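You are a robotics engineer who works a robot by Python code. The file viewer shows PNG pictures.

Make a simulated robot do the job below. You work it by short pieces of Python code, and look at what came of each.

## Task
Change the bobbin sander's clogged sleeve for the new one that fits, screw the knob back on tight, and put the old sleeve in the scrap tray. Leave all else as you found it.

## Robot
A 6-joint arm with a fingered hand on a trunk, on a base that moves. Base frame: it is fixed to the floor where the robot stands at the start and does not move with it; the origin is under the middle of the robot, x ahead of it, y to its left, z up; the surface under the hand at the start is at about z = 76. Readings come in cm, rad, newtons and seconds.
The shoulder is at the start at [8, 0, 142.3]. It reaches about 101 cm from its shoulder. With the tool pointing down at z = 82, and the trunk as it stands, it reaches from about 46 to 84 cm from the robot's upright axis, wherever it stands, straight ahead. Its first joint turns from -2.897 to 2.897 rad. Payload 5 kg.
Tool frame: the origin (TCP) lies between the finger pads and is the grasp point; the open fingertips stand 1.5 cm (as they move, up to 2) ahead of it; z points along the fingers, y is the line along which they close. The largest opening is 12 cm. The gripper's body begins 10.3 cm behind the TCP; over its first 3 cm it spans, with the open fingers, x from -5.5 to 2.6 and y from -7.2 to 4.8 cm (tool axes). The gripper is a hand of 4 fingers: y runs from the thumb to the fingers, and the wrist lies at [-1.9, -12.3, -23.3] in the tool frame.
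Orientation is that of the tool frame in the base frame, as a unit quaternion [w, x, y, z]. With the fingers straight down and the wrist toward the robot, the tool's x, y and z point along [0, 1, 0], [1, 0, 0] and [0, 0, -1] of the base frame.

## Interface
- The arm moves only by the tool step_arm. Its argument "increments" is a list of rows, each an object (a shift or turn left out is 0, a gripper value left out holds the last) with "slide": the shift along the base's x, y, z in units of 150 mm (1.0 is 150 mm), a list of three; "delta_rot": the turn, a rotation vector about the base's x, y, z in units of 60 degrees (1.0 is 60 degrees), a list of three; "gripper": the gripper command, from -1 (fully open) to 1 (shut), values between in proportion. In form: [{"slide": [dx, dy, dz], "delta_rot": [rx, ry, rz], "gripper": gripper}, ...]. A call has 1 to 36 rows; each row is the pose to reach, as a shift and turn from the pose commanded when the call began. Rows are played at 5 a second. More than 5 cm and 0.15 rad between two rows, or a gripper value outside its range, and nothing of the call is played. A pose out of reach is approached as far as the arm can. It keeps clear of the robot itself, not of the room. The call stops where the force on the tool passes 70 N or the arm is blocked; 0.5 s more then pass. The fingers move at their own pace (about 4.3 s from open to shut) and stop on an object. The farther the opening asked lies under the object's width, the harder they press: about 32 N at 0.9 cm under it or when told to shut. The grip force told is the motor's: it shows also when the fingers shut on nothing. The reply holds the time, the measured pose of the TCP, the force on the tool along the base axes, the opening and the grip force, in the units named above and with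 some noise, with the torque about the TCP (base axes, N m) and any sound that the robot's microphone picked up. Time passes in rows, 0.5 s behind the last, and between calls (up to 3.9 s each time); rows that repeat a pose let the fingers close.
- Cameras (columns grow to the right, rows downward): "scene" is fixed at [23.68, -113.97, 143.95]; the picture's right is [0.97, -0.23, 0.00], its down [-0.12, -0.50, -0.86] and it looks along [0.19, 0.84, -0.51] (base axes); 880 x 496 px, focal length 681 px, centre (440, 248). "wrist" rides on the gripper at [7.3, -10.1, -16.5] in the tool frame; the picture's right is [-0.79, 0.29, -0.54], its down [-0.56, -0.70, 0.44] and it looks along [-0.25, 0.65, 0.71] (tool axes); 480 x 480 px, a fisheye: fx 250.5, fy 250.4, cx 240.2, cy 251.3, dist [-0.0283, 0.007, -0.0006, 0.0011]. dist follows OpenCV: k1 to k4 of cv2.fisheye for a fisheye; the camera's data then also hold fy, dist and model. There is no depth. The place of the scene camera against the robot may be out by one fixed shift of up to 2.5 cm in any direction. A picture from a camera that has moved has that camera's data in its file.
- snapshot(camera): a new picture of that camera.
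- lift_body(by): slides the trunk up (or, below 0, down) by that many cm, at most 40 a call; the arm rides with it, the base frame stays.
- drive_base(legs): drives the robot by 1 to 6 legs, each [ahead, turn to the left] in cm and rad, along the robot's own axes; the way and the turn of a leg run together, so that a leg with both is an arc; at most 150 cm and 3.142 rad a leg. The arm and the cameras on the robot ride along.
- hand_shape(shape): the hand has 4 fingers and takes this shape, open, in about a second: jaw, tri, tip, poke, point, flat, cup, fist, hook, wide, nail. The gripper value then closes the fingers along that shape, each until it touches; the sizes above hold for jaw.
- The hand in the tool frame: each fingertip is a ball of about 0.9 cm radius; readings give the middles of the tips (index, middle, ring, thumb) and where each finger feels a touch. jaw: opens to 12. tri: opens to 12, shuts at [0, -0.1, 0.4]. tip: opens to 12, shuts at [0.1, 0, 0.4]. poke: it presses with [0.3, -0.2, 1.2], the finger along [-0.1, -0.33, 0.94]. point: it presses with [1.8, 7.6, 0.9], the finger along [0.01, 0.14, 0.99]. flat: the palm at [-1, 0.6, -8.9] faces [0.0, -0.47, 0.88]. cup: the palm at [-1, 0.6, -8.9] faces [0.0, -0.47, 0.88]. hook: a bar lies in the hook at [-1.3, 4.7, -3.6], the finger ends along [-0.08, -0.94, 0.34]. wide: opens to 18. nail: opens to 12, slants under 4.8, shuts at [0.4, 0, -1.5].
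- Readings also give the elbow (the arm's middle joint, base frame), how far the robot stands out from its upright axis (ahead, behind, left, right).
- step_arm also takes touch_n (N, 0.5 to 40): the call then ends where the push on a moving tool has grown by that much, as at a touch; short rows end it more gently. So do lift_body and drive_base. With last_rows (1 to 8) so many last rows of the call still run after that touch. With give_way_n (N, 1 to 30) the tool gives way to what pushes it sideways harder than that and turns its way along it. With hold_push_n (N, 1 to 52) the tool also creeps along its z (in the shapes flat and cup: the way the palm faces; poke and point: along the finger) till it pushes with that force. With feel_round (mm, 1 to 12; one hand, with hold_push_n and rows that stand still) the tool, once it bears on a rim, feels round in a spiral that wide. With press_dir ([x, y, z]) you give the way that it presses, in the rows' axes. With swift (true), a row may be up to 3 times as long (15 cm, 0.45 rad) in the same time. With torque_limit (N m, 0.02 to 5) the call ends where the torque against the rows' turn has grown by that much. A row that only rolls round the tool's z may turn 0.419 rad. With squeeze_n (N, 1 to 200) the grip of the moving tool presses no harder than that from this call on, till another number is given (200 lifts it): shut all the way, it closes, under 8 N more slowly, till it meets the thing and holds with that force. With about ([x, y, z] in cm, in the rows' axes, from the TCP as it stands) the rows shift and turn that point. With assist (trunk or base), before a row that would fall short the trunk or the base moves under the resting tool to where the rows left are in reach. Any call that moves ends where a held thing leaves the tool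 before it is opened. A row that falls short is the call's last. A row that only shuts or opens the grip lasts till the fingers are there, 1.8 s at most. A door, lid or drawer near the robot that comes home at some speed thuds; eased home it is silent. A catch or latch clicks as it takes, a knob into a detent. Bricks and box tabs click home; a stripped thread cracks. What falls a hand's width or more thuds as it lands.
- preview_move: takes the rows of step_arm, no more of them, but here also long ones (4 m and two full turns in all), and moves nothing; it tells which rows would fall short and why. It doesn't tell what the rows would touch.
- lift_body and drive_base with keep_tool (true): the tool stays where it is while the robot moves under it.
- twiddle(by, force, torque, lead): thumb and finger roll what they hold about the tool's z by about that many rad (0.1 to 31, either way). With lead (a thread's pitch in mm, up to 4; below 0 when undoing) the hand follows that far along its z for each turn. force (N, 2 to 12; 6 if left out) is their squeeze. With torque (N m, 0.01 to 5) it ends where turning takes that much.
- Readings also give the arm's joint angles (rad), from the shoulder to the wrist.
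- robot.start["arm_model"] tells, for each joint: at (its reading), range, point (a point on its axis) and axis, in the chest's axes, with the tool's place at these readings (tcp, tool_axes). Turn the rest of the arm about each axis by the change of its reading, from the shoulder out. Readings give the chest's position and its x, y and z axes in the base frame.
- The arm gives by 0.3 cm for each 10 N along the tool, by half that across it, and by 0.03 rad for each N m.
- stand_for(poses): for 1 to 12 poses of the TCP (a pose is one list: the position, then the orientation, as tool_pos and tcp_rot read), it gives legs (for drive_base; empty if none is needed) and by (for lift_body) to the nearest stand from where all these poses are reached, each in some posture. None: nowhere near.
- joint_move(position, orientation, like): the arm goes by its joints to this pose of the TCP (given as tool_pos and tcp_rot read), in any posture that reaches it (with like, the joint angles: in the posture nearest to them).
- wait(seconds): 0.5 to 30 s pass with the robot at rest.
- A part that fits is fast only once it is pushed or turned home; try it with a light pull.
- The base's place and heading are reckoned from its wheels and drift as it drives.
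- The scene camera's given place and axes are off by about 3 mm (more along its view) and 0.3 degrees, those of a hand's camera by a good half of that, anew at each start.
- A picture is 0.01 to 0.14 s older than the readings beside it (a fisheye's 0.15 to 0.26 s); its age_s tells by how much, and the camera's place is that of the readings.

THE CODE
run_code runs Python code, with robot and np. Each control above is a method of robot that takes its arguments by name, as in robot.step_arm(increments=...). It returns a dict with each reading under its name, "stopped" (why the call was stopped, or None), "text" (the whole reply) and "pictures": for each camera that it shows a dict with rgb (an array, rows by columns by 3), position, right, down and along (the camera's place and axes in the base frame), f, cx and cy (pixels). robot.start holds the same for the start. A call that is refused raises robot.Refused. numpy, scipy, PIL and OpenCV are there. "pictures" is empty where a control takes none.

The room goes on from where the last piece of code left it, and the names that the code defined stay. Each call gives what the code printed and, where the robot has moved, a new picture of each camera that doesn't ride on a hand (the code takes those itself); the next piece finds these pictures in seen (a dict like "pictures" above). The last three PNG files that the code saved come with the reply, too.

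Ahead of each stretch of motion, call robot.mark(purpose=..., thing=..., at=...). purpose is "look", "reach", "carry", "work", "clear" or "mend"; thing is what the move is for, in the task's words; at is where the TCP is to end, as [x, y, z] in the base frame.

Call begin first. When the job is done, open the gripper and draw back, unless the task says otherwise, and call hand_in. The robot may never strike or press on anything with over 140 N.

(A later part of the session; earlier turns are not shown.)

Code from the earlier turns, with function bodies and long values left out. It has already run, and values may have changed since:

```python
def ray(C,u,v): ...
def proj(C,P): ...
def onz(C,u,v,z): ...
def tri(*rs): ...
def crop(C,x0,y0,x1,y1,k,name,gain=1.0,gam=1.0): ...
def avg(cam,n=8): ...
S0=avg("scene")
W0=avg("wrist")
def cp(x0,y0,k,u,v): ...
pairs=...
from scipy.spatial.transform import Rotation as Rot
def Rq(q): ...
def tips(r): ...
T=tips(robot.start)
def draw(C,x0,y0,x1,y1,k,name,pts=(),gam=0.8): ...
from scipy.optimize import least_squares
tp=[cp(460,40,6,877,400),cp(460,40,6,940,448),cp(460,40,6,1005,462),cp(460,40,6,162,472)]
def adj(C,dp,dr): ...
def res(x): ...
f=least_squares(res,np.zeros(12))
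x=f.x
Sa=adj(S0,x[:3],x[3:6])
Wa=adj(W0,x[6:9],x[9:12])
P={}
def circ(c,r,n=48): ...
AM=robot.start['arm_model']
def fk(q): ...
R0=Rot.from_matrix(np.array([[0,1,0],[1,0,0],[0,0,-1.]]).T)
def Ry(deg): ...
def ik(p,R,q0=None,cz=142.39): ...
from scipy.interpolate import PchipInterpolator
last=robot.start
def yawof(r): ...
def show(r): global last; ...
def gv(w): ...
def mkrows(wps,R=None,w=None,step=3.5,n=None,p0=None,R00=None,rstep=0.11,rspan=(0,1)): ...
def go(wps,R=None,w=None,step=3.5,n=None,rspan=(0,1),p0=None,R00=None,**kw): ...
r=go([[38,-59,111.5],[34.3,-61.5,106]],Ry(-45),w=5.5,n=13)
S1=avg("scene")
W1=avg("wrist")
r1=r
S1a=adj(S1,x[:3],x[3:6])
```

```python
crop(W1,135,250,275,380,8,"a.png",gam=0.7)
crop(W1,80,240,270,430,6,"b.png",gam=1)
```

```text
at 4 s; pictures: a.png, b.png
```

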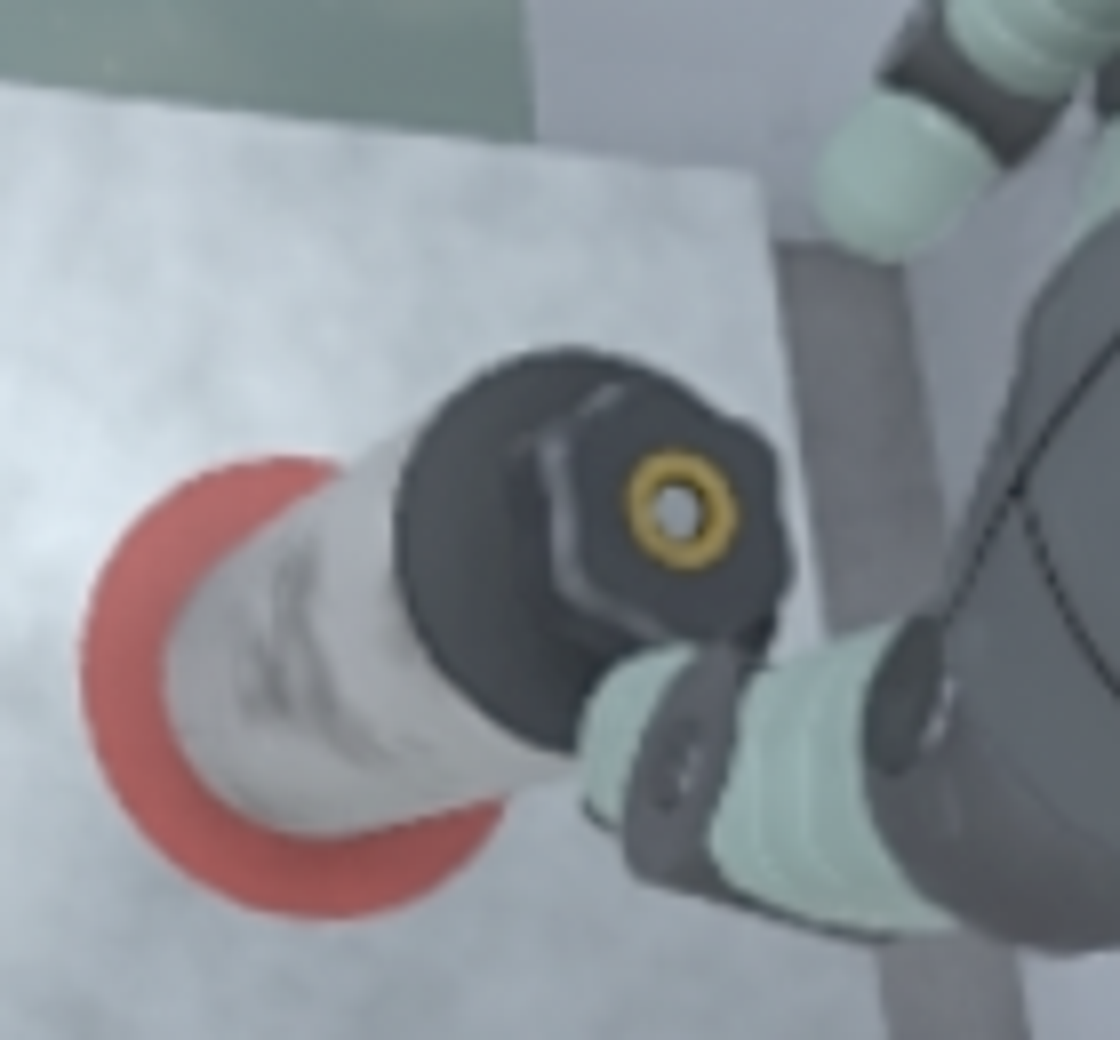

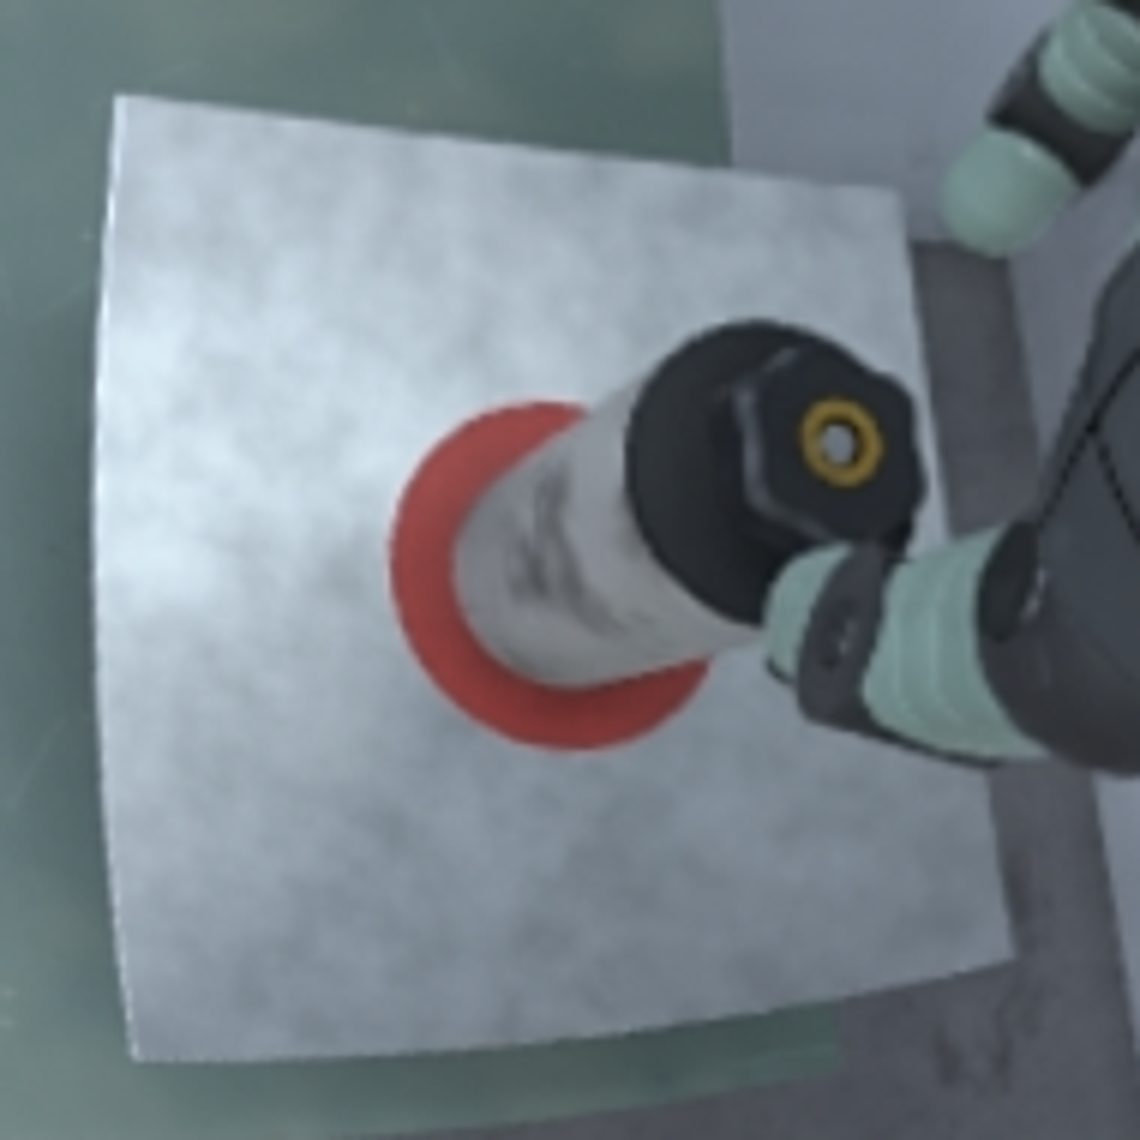

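```python
def adjw(C,xx):
    M=np.array([C['right'],C['down'],C['along']]).T
    return adj(C,M@xx[6:9],M@xx[9:12])
def adjs(C,xx): return adj(C,xx[:3],xx[3:6])
def A(C,xx=None):
    xx=X if xx is None else xx
    return adjw(C,xx) if C.get('model')=='fisheye' else adjs(C,xx)
obs={k:[(S0,a),(W0,b)] for k,(a,b) in pairs.items()}
obs['knob'].append((W1,cp(135,250,8,682,511)))
obs['pl'].append((W1,cp(80,240,6,133,1060)))
obs['pr'].append((W1,cp(80,240,6,115,95)))
obs['pf']=[(W0,(478/2,865/2)),(W1,cp(80,240,6,900,188))]
known=[(S0,T[i],tp[i],1.5) for i in range(4)]
T1=tips(r1)
known+=[(S1,T1[0],cp(330,220,6,708,648),1.5),(S1,T1[3],cp(330,220,6,318,497),1.5),(S1,T1[2],cp(330,220,6,330,282),2),(W1,T1[0],cp(135,250,8,893,180),1)]
circs=[(W1,'ring',[cp(135,250,8,*u) for u in [(80,665),(290,455),(320,920),(140,520),(150,845),(470,862)]]),
 (W0,'ring',[cp(130,400,12,*u) for u in [(250,570),(500,345),(490,803),(735,500)]]),
 (S0,'ring',[cp(360,320,7,*u) for u in [(135,828),(680,825),(408,1032)]]),
 (W1,'disc',[cp(135,250,8,*u) for u in [(395,530),(570,347),(560,750),(450,395),(455,680)]]),
 (S0,'disc',[cp(375,320,14,*u) for u in [(198,520),(955,510),(575,770)]])]
def ba():
    keys=list(obs)
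    def res(z):
        xx=z[:12];r=[];PP=dict(zip(keys,z[14:].reshape(-1,3)));cache={}
        def a(C):
            if id(C) not in cache: cache[id(C)]=A(C,xx)
            return cache[id(C)]
        for k in keys:
            for C,uv in obs[k]: r+=list((proj(a(C),PP[k])[0]-uv)/(0.3 if k=='knob' else 0.6))
        for C,p,uv,s in known: r+=list((proj(a(C),p)[0]-uv)/s)
        for C,k,uvs in circs:
            for uv in uvs: r.append((np.linalg.norm(onz(a(C),*uv,PP[k][2])-PP[k])-z[12 if k=='ring' else 13])/0.06)
        r+=list((PP['knob']-PP['ring'])[:2]/0.03)+list((PP['knob']-PP['disc'])[:2]/0.03)
        r+=[(PP[k][2]-PP['ring'][2])/0.06 for k in ['pl','pr','pf']]+[(PP['red'][2]-PP['yel'][2])/0.05]
        r+=list(xx[:3]/1.5)+list(xx[3:6]/0.005)+list(xx[6:9]/0.17)+list(xx[9:12]/0.003)
        return np.array(r)
    z0=np.r_[np.zeros(12),4.2,2.7,np.ravel([tri(*[ray(C,*uv) for C,uv in obs[k]])[0] for k in keys])]
    f=least_squares(res,z0,loss='soft_l1');sd=np.sqrt(np.diag(np.linalg.inv(f.jac.T@f.jac)))
    print(f.cost,f.x[:3],f.x[3:6]*57.3,f.x[6:9],f.x[9:12]*57.3,f.x[12:14])
    for k,p,s in zip(keys,f.x[14:].reshape(-1,3),sd[14:].reshape(-1,3)): print(k,p,s)
    return f.x[:12],dict(zip(keys,f.x[14:].reshape(-1,3)))
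X,P=ba()
```

```text
12.749259438231356 [0.87 0.18 0.49] [ 0.17  0.01 -0.05] [-0.02 -0.08 -0.31] [ 0.03 -0.   -0.17] [4.18 2.69]
knob [ 34.19 -61.69 102.73] [0.06 0.07 0.09]
disc [ 34.19 -61.69 100.45] [0.06 0.07 0.1 ]
ring [ 34.19 -61.69  89.28] [0.06 0.08 0.14]
red [ 46.78 -18.39  87.17] [0.13 0.23 0.31]
yel [ 56.71 -18.79  87.17] [0.16 0.24 0.31]
t1 [ 66.1  -18.2   80.75] [0.24 0.33 0.41]
t2 [ 83.24 -19.95  80.68] [0.35 0.37 0.43]
t3 [ 82.22 -31.63  80.48] [0.29 0.27 0.36]
t4 [ 64.72 -29.76  80.47] [0.2  0.23 0.33]
pl [ 26.46 -48.41  89.28] [0.08 0.09 0.15]
pr [ 47.53 -53.88  89.25] [0.09 0.09 0.15]
white [71.61 -1.98 85.83] [0.37 0.62 0.55]
wood [85.54 19.46 85.98] [0.75 1.31 0.83]
corner [108.39  39.37  76.29] [1.34 2.08 1.22]
pf [ 41.96 -74.97  89.28] [0.13 0.2  0.15]
at 4 s; pictures: none, as the robot has not moved
```

```python
AX=np.array([34.2,-61.7])
cmd_p=np.array([34.3,-61.5,106.]);cmd_R=Ry(-45)
rows=mkrows([[*AX,102.45]],Ry(-45),w=4.4,n=4)
rows.append({**rows[-1],'gripper':1.0});rows.append(dict(rows[-1]))
r=show(robot.step_arm(increments=rows,squeeze_n=30))
def look(ws=(150,230,300,380),ss=(350,270,490,400),pts=()):
    global Sn,Wn
    Sn=avg("scene",5);Wn=avg("wrist",5)
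    draw(A(Wn),*ws,max(1,1000//(ws[2]-ws[0])),"a.png",pts,gam=0.7);draw(A(Sn),*ss,max(1,1000//max(ss[2]-ss[0],ss[3]-ss[1])),"b.png",pts,gam=0.7)
look()
```

```text
time_s: 6.8
tool_pos: [34.19, -61.53, 102.5]
contact_force: [0.9, 1.5, 0.7]
mean force: [0.84, 0.91, 0.07]
moment: [0.01, -0.04, 0.08]
grip_width: 2.99
grasp_force: 29.7
shape: tip
fingertips: [[0.07, 2.37, 0.41], [-1.09, -0.42, -6.64], [-3.27, -0.76, -7.32], [-0.06, -2.41, 0.34]]
touch: [[-0.18, 1.87, 0.41], -, -, [-0.07, -1.7, 0.3]]
joint angles: [1.281, 0.593, 0.0, 1.548, 0.29, -1.562, -0.412]
joints allow a turn about the tool's z of: [2.094, -1.396]
chest position: [-0.05, 0.05, 142.39]
yaw -45.0 z axis [-0.0015, 0.0037, -1.0] | stopped: None
--
at 7 s; pictures: scene, a.png, b.png
```

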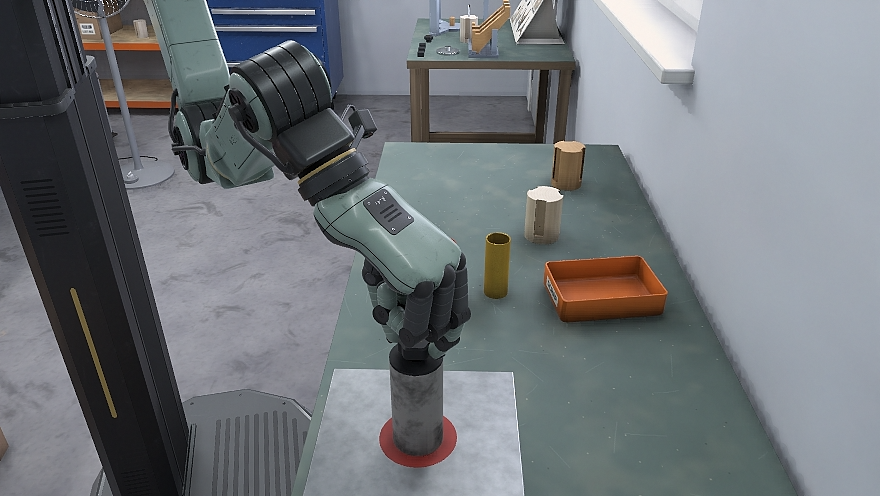

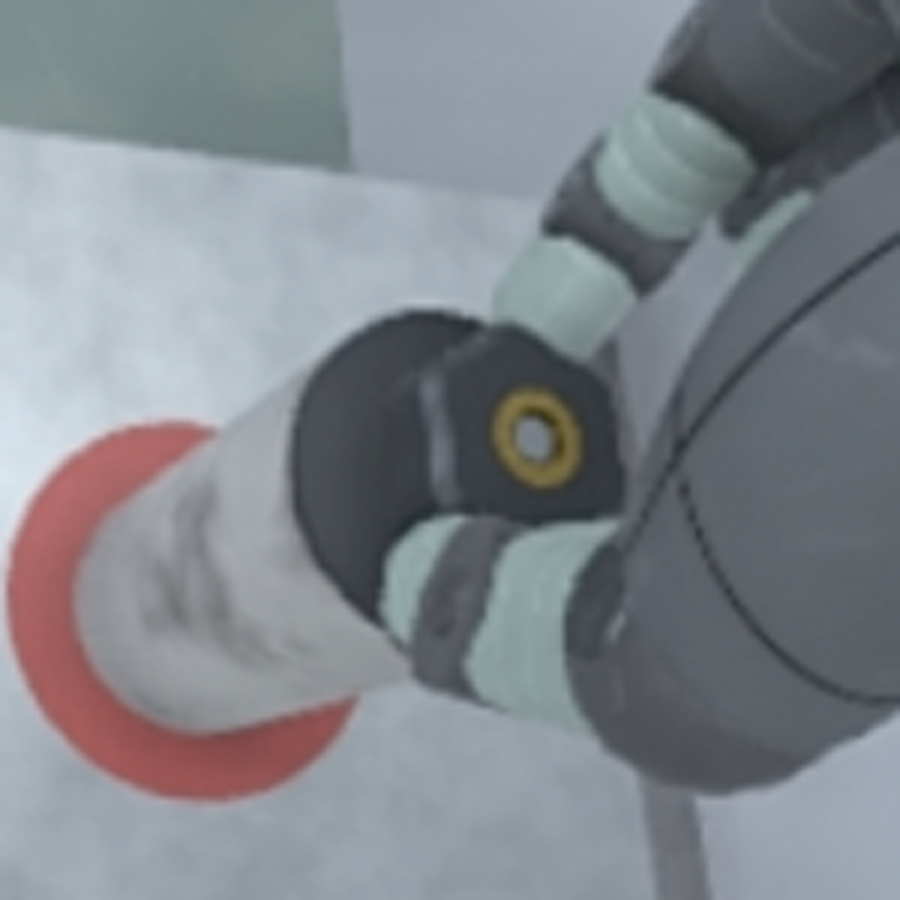

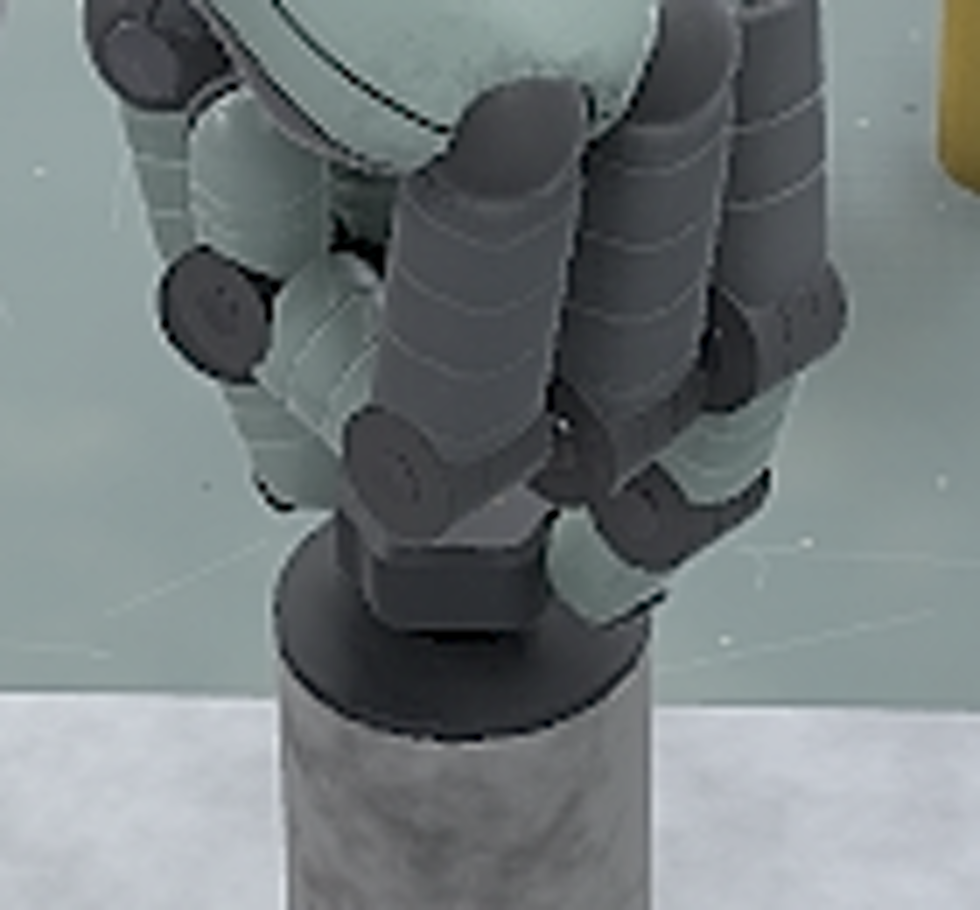

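```python
W2=Wn;r2=r
obs['knob'].append((W2,cp(150,230,6,537,438)))
print(onz(A(W2),*cp(150,230,6,537,438),102.73))
robot.mark(purpose="work",thing="knob",at=[34.2,-61.7,102.5])
rows=[{'slide':[0,-0.07/15*i/6,0],'delta_rot':[0,0,5*i/60]} for i in range(1,7)]
r=show(robot.step_arm(increments=rows,torque_limit=0.7))
look()
```

```text
[ 34.2  -61.54 102.73]
time_s: 8.4
tool_pos: [34.2, -61.57, 102.48]
contact_force: [1.3, 5.7, 0.6]
moment: [0.04, 0.04, -0.12]
grip_width: 2.85
grasp_force: 30.3
shape: tip
fingertips: [[0.13, 2.18, 0.43], [-1.19, -0.19, -6.98], [-3.24, -0.55, -7.86], [0.6, -2.35, 0.32]]
touch: [[0.07, 1.56, 0.38], -, -, [0.51, -1.62, 0.35]]
joint angles: [1.346, 0.721, 0.0, 1.309, 0.562, -1.674, -0.918]
joints allow a turn about the tool's z of: [2.618, -0.873]
chest position: [-0.0, 0.1, 142.33]
yaw -15.1 z axis [-0.0024, 0.0032, -1.0] | stopped: None
--
at 8 s; pictures: scene, a.png, b.png
```

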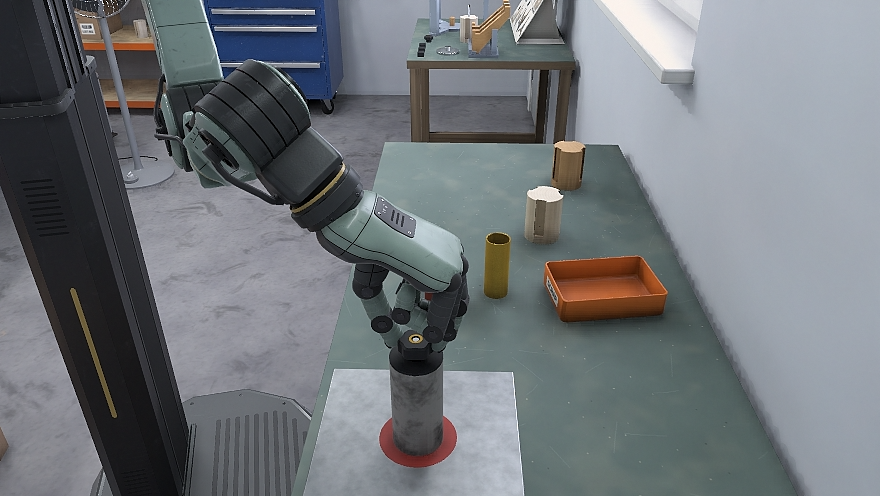

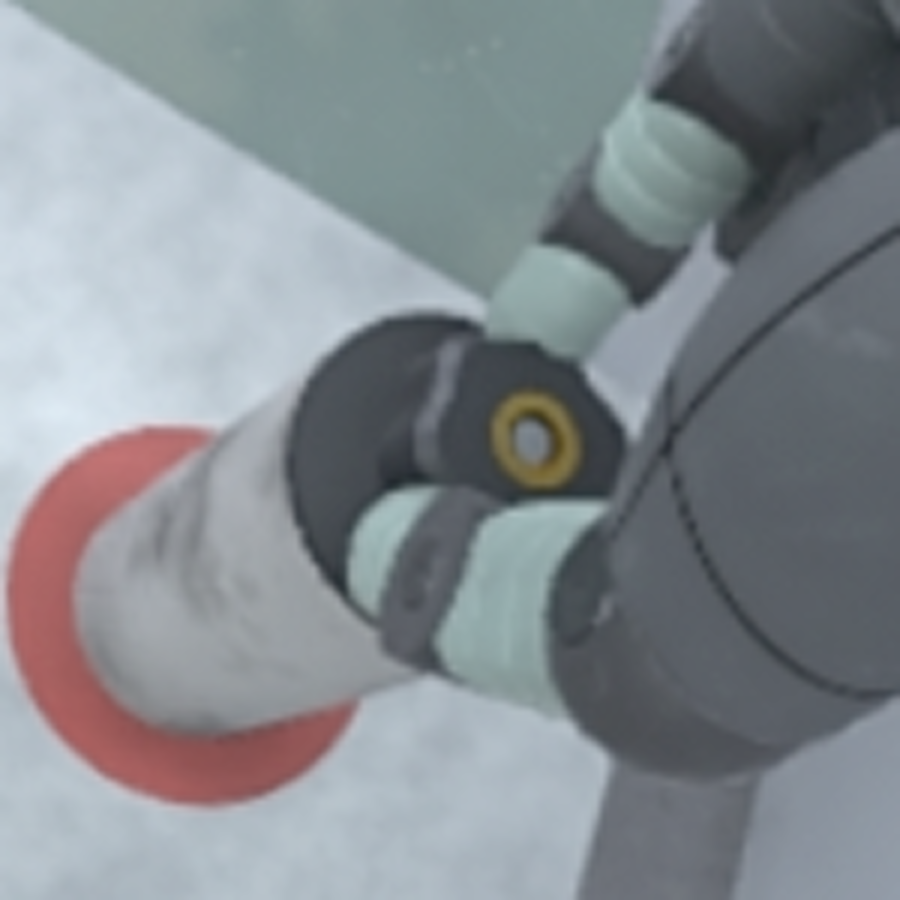

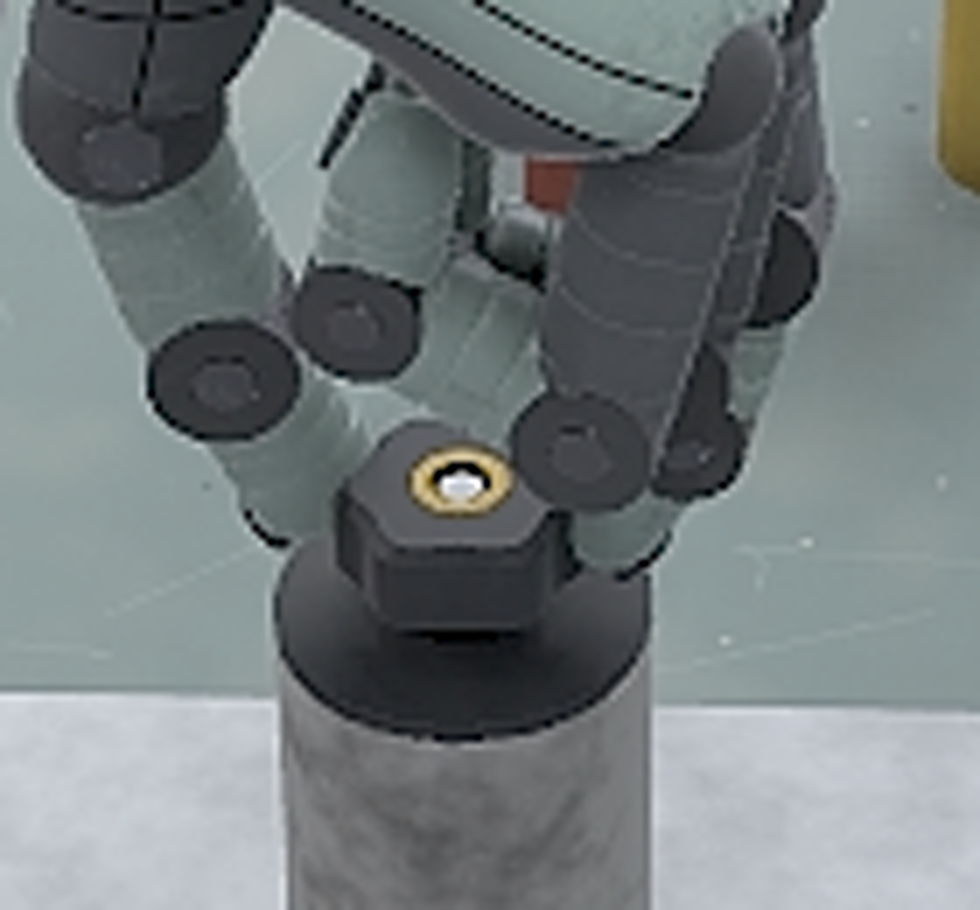

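```python
W3=Wn;S3=Sn;r3=r
def hexa(c,a0,z,rr=1.8):
    t=np.radians(a0+60*np.arange(6));return np.stack([c[0]+rr*np.cos(t),c[1]+rr*np.sin(t),z+0*t],1)
def touches(r): return np.array([np.array(r['tool_pos'])+Rq(r['tcp_rot']).apply(t) for t in r['touch'] if t is not None and not isinstance(t,str)])
print(r2['touch'])
c=[34.2,-61.56]
draw(A(W2),190,250,280,350,10,"a.png",[hexa(c,45,102.6),hexa(c,45,102.05),tips(r2)[[0,3]],touches(r2)],gam=0.6)
draw(A(W3),190,250,280,350,10,"b.png",[hexa(c,45,102.6),hexa(c,45,102.05),tips(r3)[[0,3]],touches(r3)],gam=0.6)
draw(A(S3),375,310,460,380,12,"c.png",[hexa(AX,45,102.6),hexa(AX,45,102.05),tips(r3)[[0,3]],touches(r3)],gam=0.6)
for rr in (r2,r3):
    for p in list(touches(rr))+list(tips(rr)[[0,3]]):
        d=p[:2]-c;print(np.hypot(*d).round(2),np.degrees(np.arctan2(d[1],d[0])).round(0),p[2].round(2))
```

```text
[[-0.18, 1.87, 0.41], None, None, [-0.07, -1.7, 0.3]]
1.85 -50.0 102.08
1.73 137.0 102.21
2.34 -43.0 102.08
2.44 136.0 102.17
1.56 -13.0 102.1
1.69 148.0 102.14
2.18 -12.0 102.04
2.42 151.0 102.17
at 8 s; pictures: a.png, b.png, c.png
```

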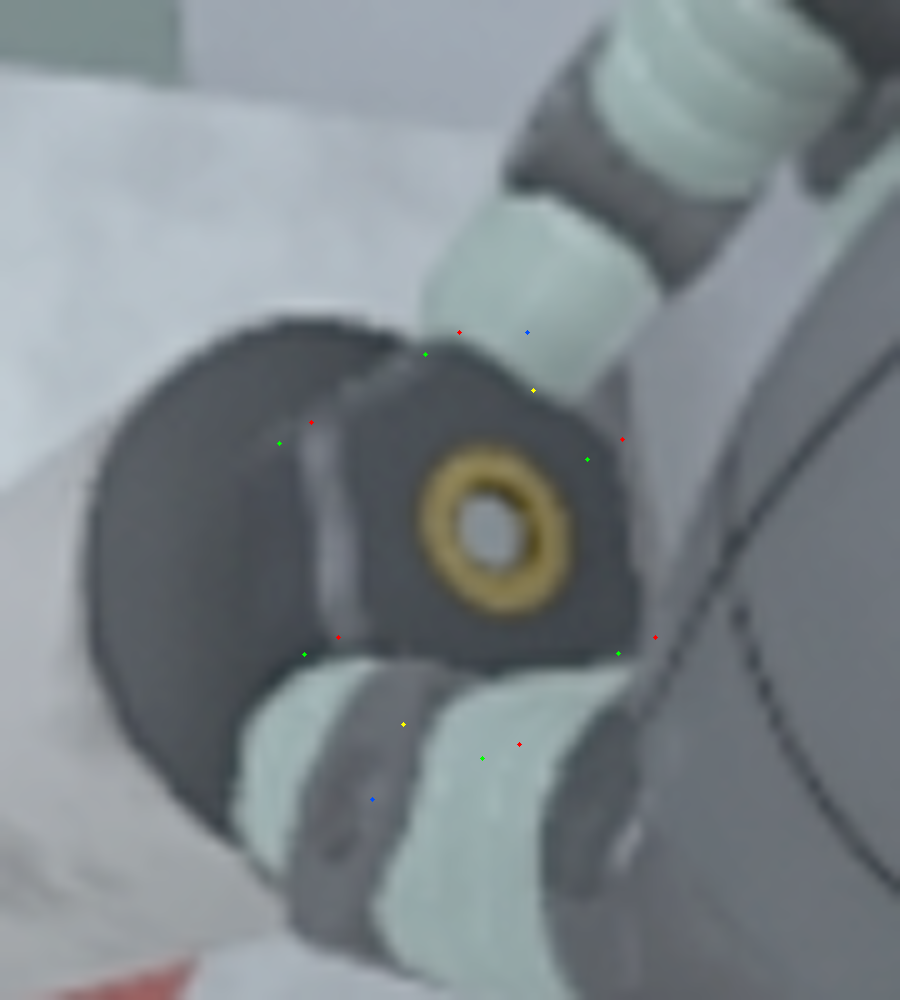

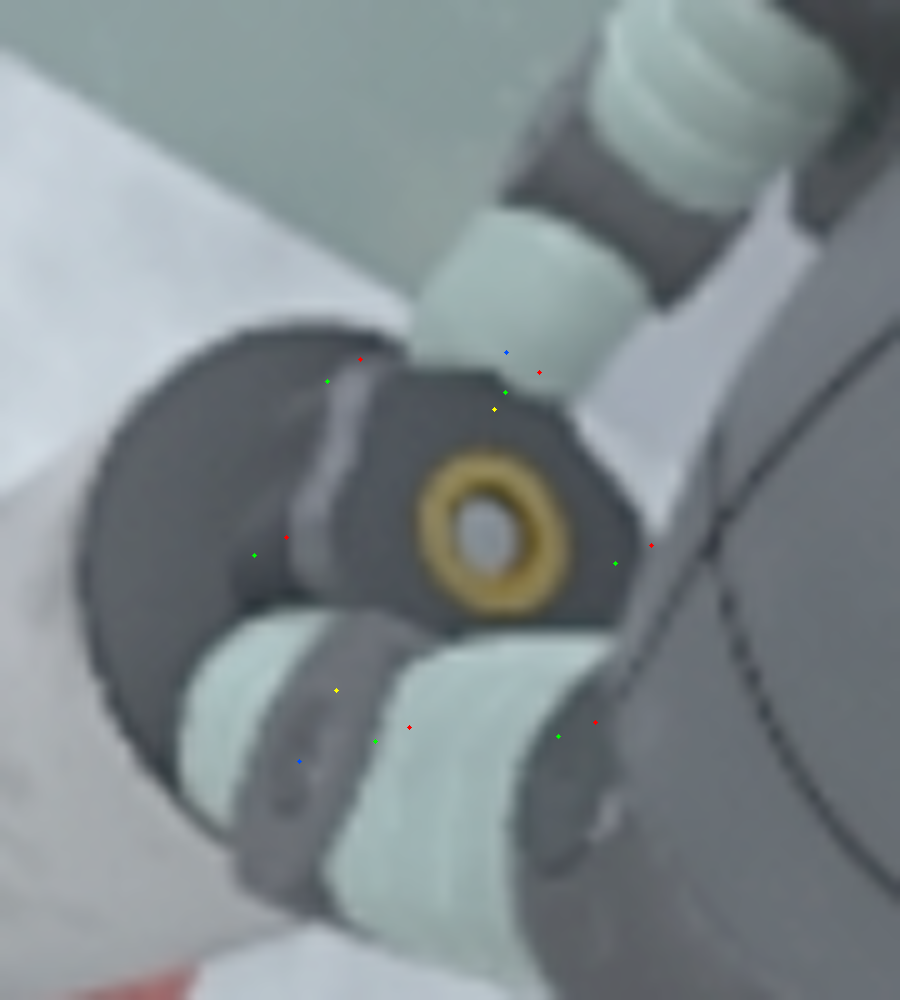

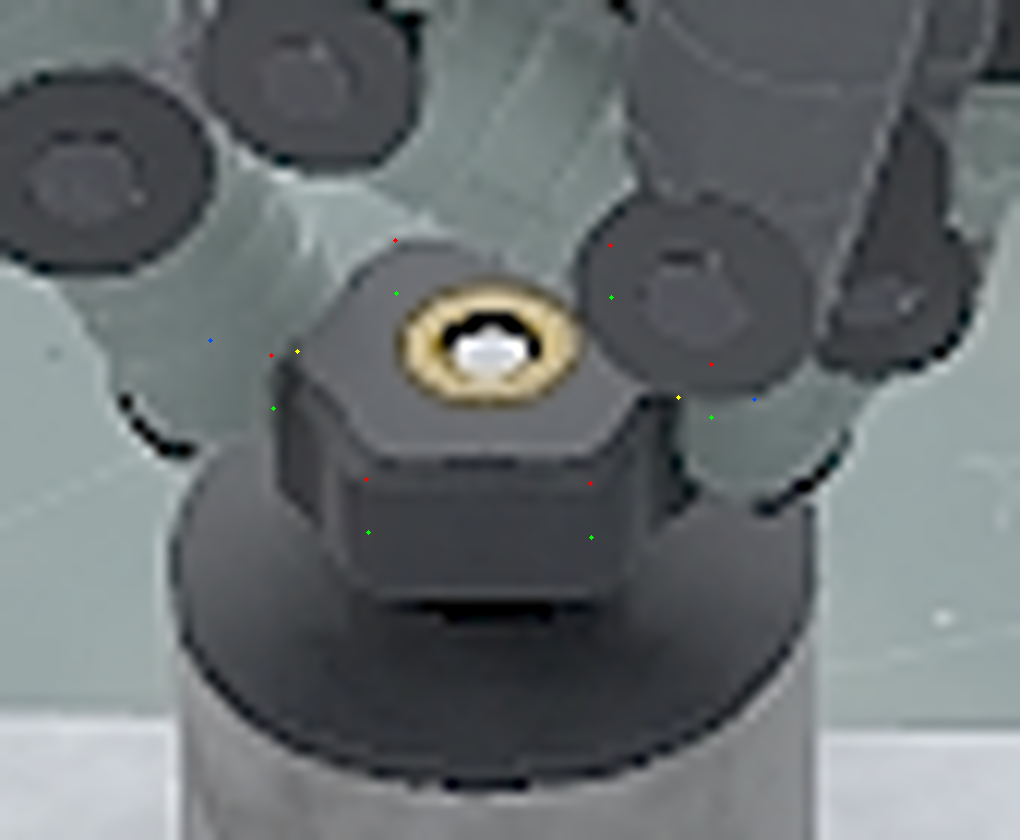

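```python
rows=[{'delta_rot':[0,0,5*i/60]} for i in range(1,5)]
r=show(robot.step_arm(increments=rows,torque_limit=0.7))
look(ws=(190,250,280,350),ss=(375,310,460,380),pts=[hexa(c,45,102.6)])
```

```text
time_s: 9.5
tool_pos: [33.98, -61.56, 102.56]
contact_force: [-3.5, 7.9, 0.6]
moment: [0.03, -0.04, 0.02]
grip_width: 2.74
grasp_force: 30.0
shape: tip
fingertips: [[0.48, 2.21, 0.48], [-1.19, -0.19, -6.98], [-3.24, -0.55, -7.86], [0.03, -2.22, 0.32]]
touch: [[0.41, 1.6, 0.48], -, -, [0.1, -1.6, 0.36]]
joint angles: [1.356, 0.84, 0.0, 1.073, 0.653, -1.773, -1.257]
joints allow a turn about the tool's z of: [2.967, -0.524]
chest position: [0.03, 0.09, 142.27]
yaw 4.9 z axis [-0.0044, 0.0041, -1.0] | stopped: None
--
at 9 s; pictures: scene, a.png, b.png
```

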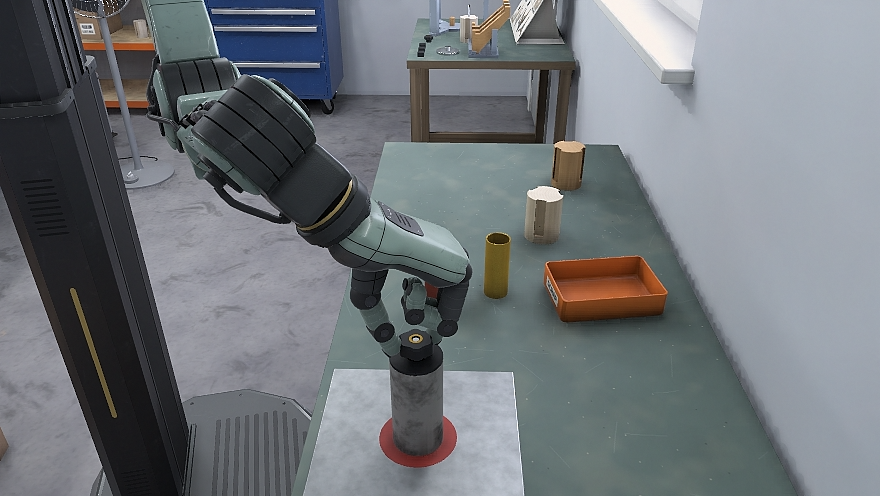

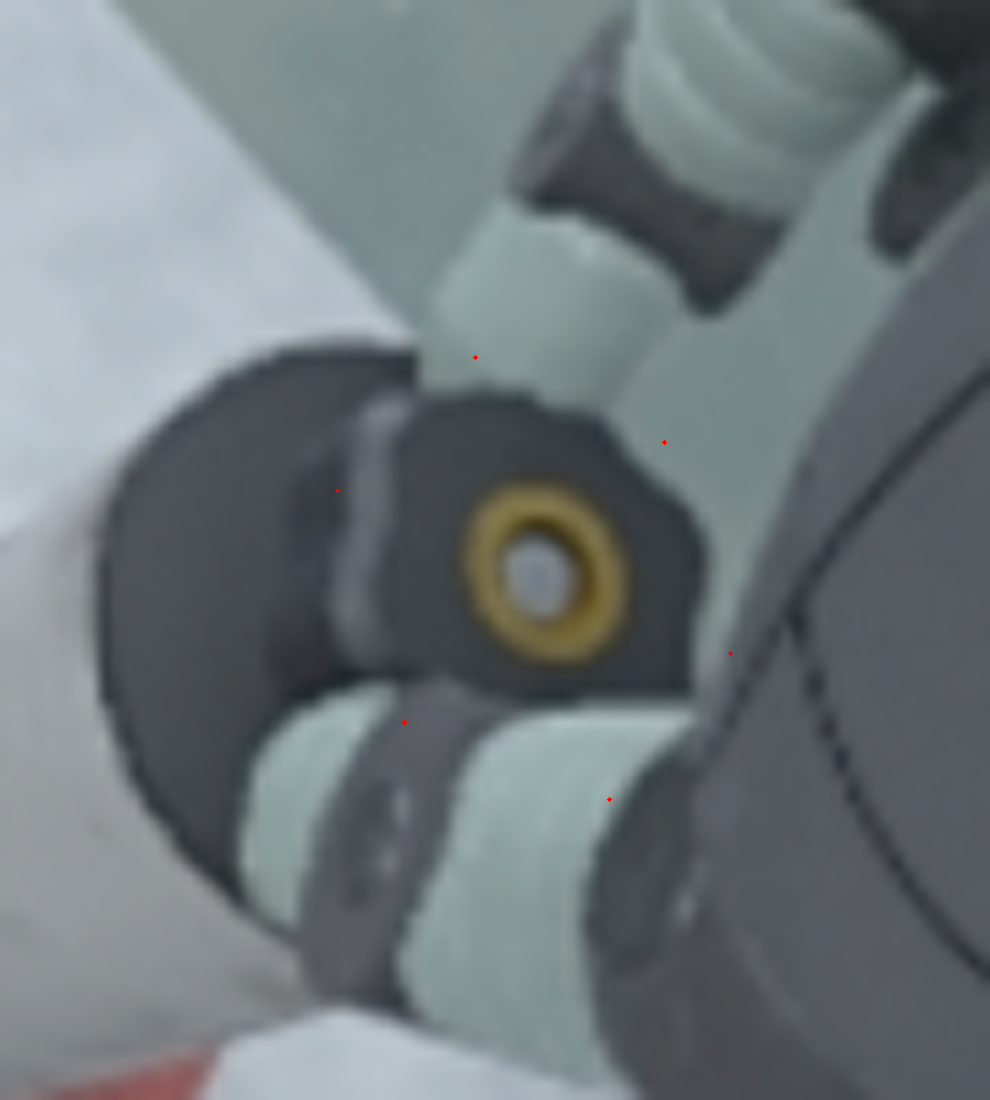

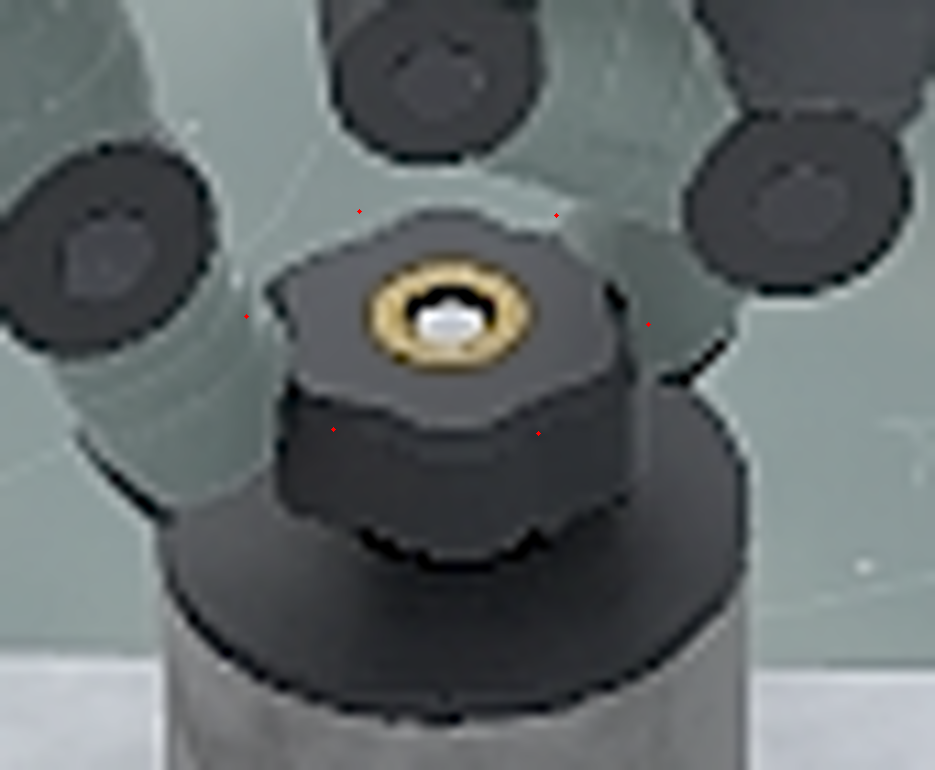

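```python
S4=Sn;W4=Wn
r=show(robot.twiddle(by=-6.28,force=6,lead=-1.5))
look(ws=(190,250,280,350),ss=(375,310,460,380),pts=[[[*AX,102.73+0.2*i] for i in range(4)],circ(P['disc'],2.69)])
```

```text
time_s: 61.2
tool_pos: [34.27, -61.63, 102.88]
contact_force: [0.3, 0.2, 0.4]
mean force: [0.07, 0.36, -0.03]
moment: [0.06, 0.01, 0.01]
grip_width: 3.64
grasp_force: 0.1
shape: tip
fingertips: [[-0.01, 2.89, 0.58], [-1.07, -0.56, -5.66], [-3.31, -0.78, -6.59], [-0.03, -2.96, 0.32]]
joint angles: [1.354, 0.836, 0.0, 1.087, 0.653, -1.766, -1.244]
chest position: [-0.11, -0.13, 142.38]
fingers rolled: -6.283
strokes: 5
yaw 4.1 z axis [0.0014, 0.0015, -1.0] | stopped: None
--
at 61 s; pictures: scene, a.png, b.png
```

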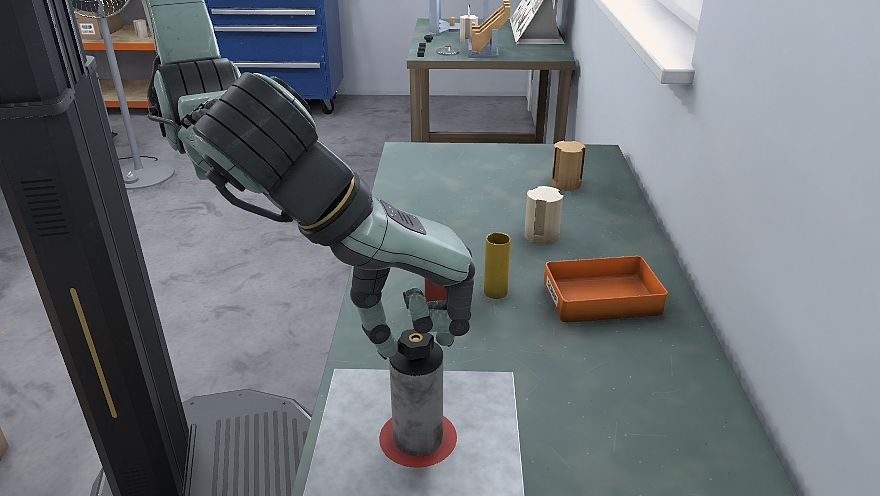

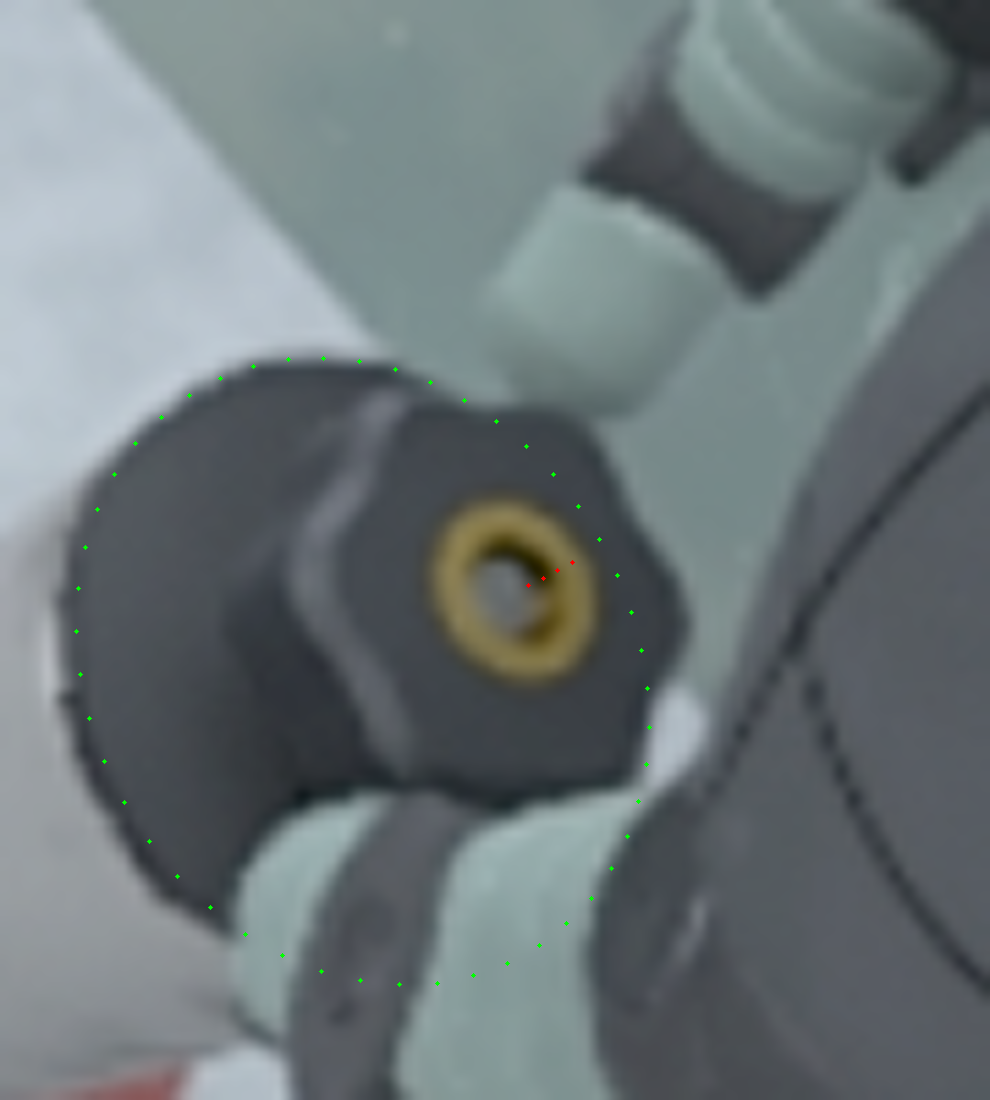

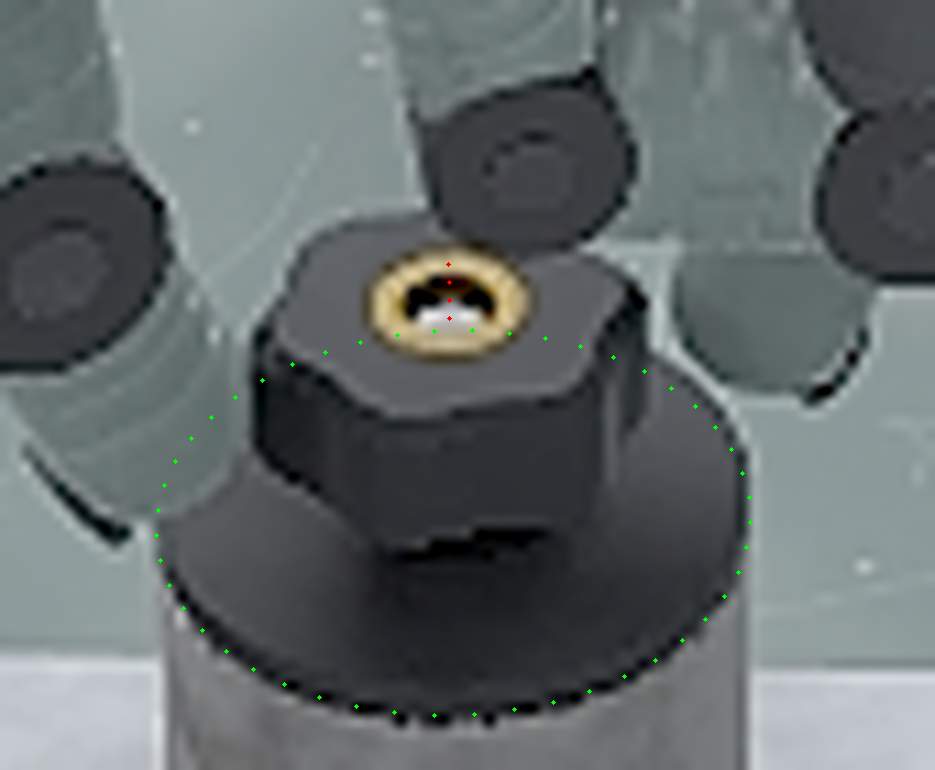

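```python
def brass(C,box):
    x0,y0,x1,y1=box;a=C['rgb'][y0:y1,x0:x1].astype(float)
    m=np.clip(a[...,0]-a[...,2]-15,0,40)*(a[...,1]>0.68*a[...,0])
    yy,xx=np.mgrid[y0:y1,x0:x1];return (xx*m).sum()/m.sum(),(yy*m).sum()/m.sum()
def knobz(C):
    uv=brass(C,(404,315,426,348));o,d=ray(A(C),*uv);t=((P['knob'][:2]-o[:2])@d[:2])/(d[:2]@d[:2]);return o+t*d
print(knobz(S0),knobz(S4),knobz(Sn))
S5=Sn
r=show(robot.twiddle(by=-12.56,force=6,lead=-1.5))
look(ws=(190,250,280,350),ss=(375,310,460,380),pts=[[[*AX,102.73+0.2*i] for i in range(4)]])
print(knobz(Sn))
```

```text
[ 34.19 -61.69 102.74] [ 34.19 -61.68 102.76] [ 34.19 -61.69 102.88]
time_s: 126.0
tool_pos: [34.39, -61.7, 102.97]
contact_force: [0.1, 0.8, 0.2]
mean force: [-0.15, 0.55, -0.21]
moment: [0.0, -0.01, 0.02]
grip_width: 3.45
grasp_force: 0.1
shape: tip
fingertips: [[-0.1, 2.74, 0.49], [-1.1, -0.5, -5.79], [-3.31, -0.78, -6.59], [0.06, -2.86, 0.33]]
joint angles: [1.354, 0.887, 0.0, 0.991, 0.675, -1.805, -1.398]
chest position: [-0.11, -0.14, 142.38]
fingers rolled: -8.552
strokes: 6
yaw 12.9 z axis [0.0103, -0.0159, -0.9998] | stopped: None
--
[ 34.18 -61.68 103.03]
at 126 s; pictures: scene, a.png, b.png
```

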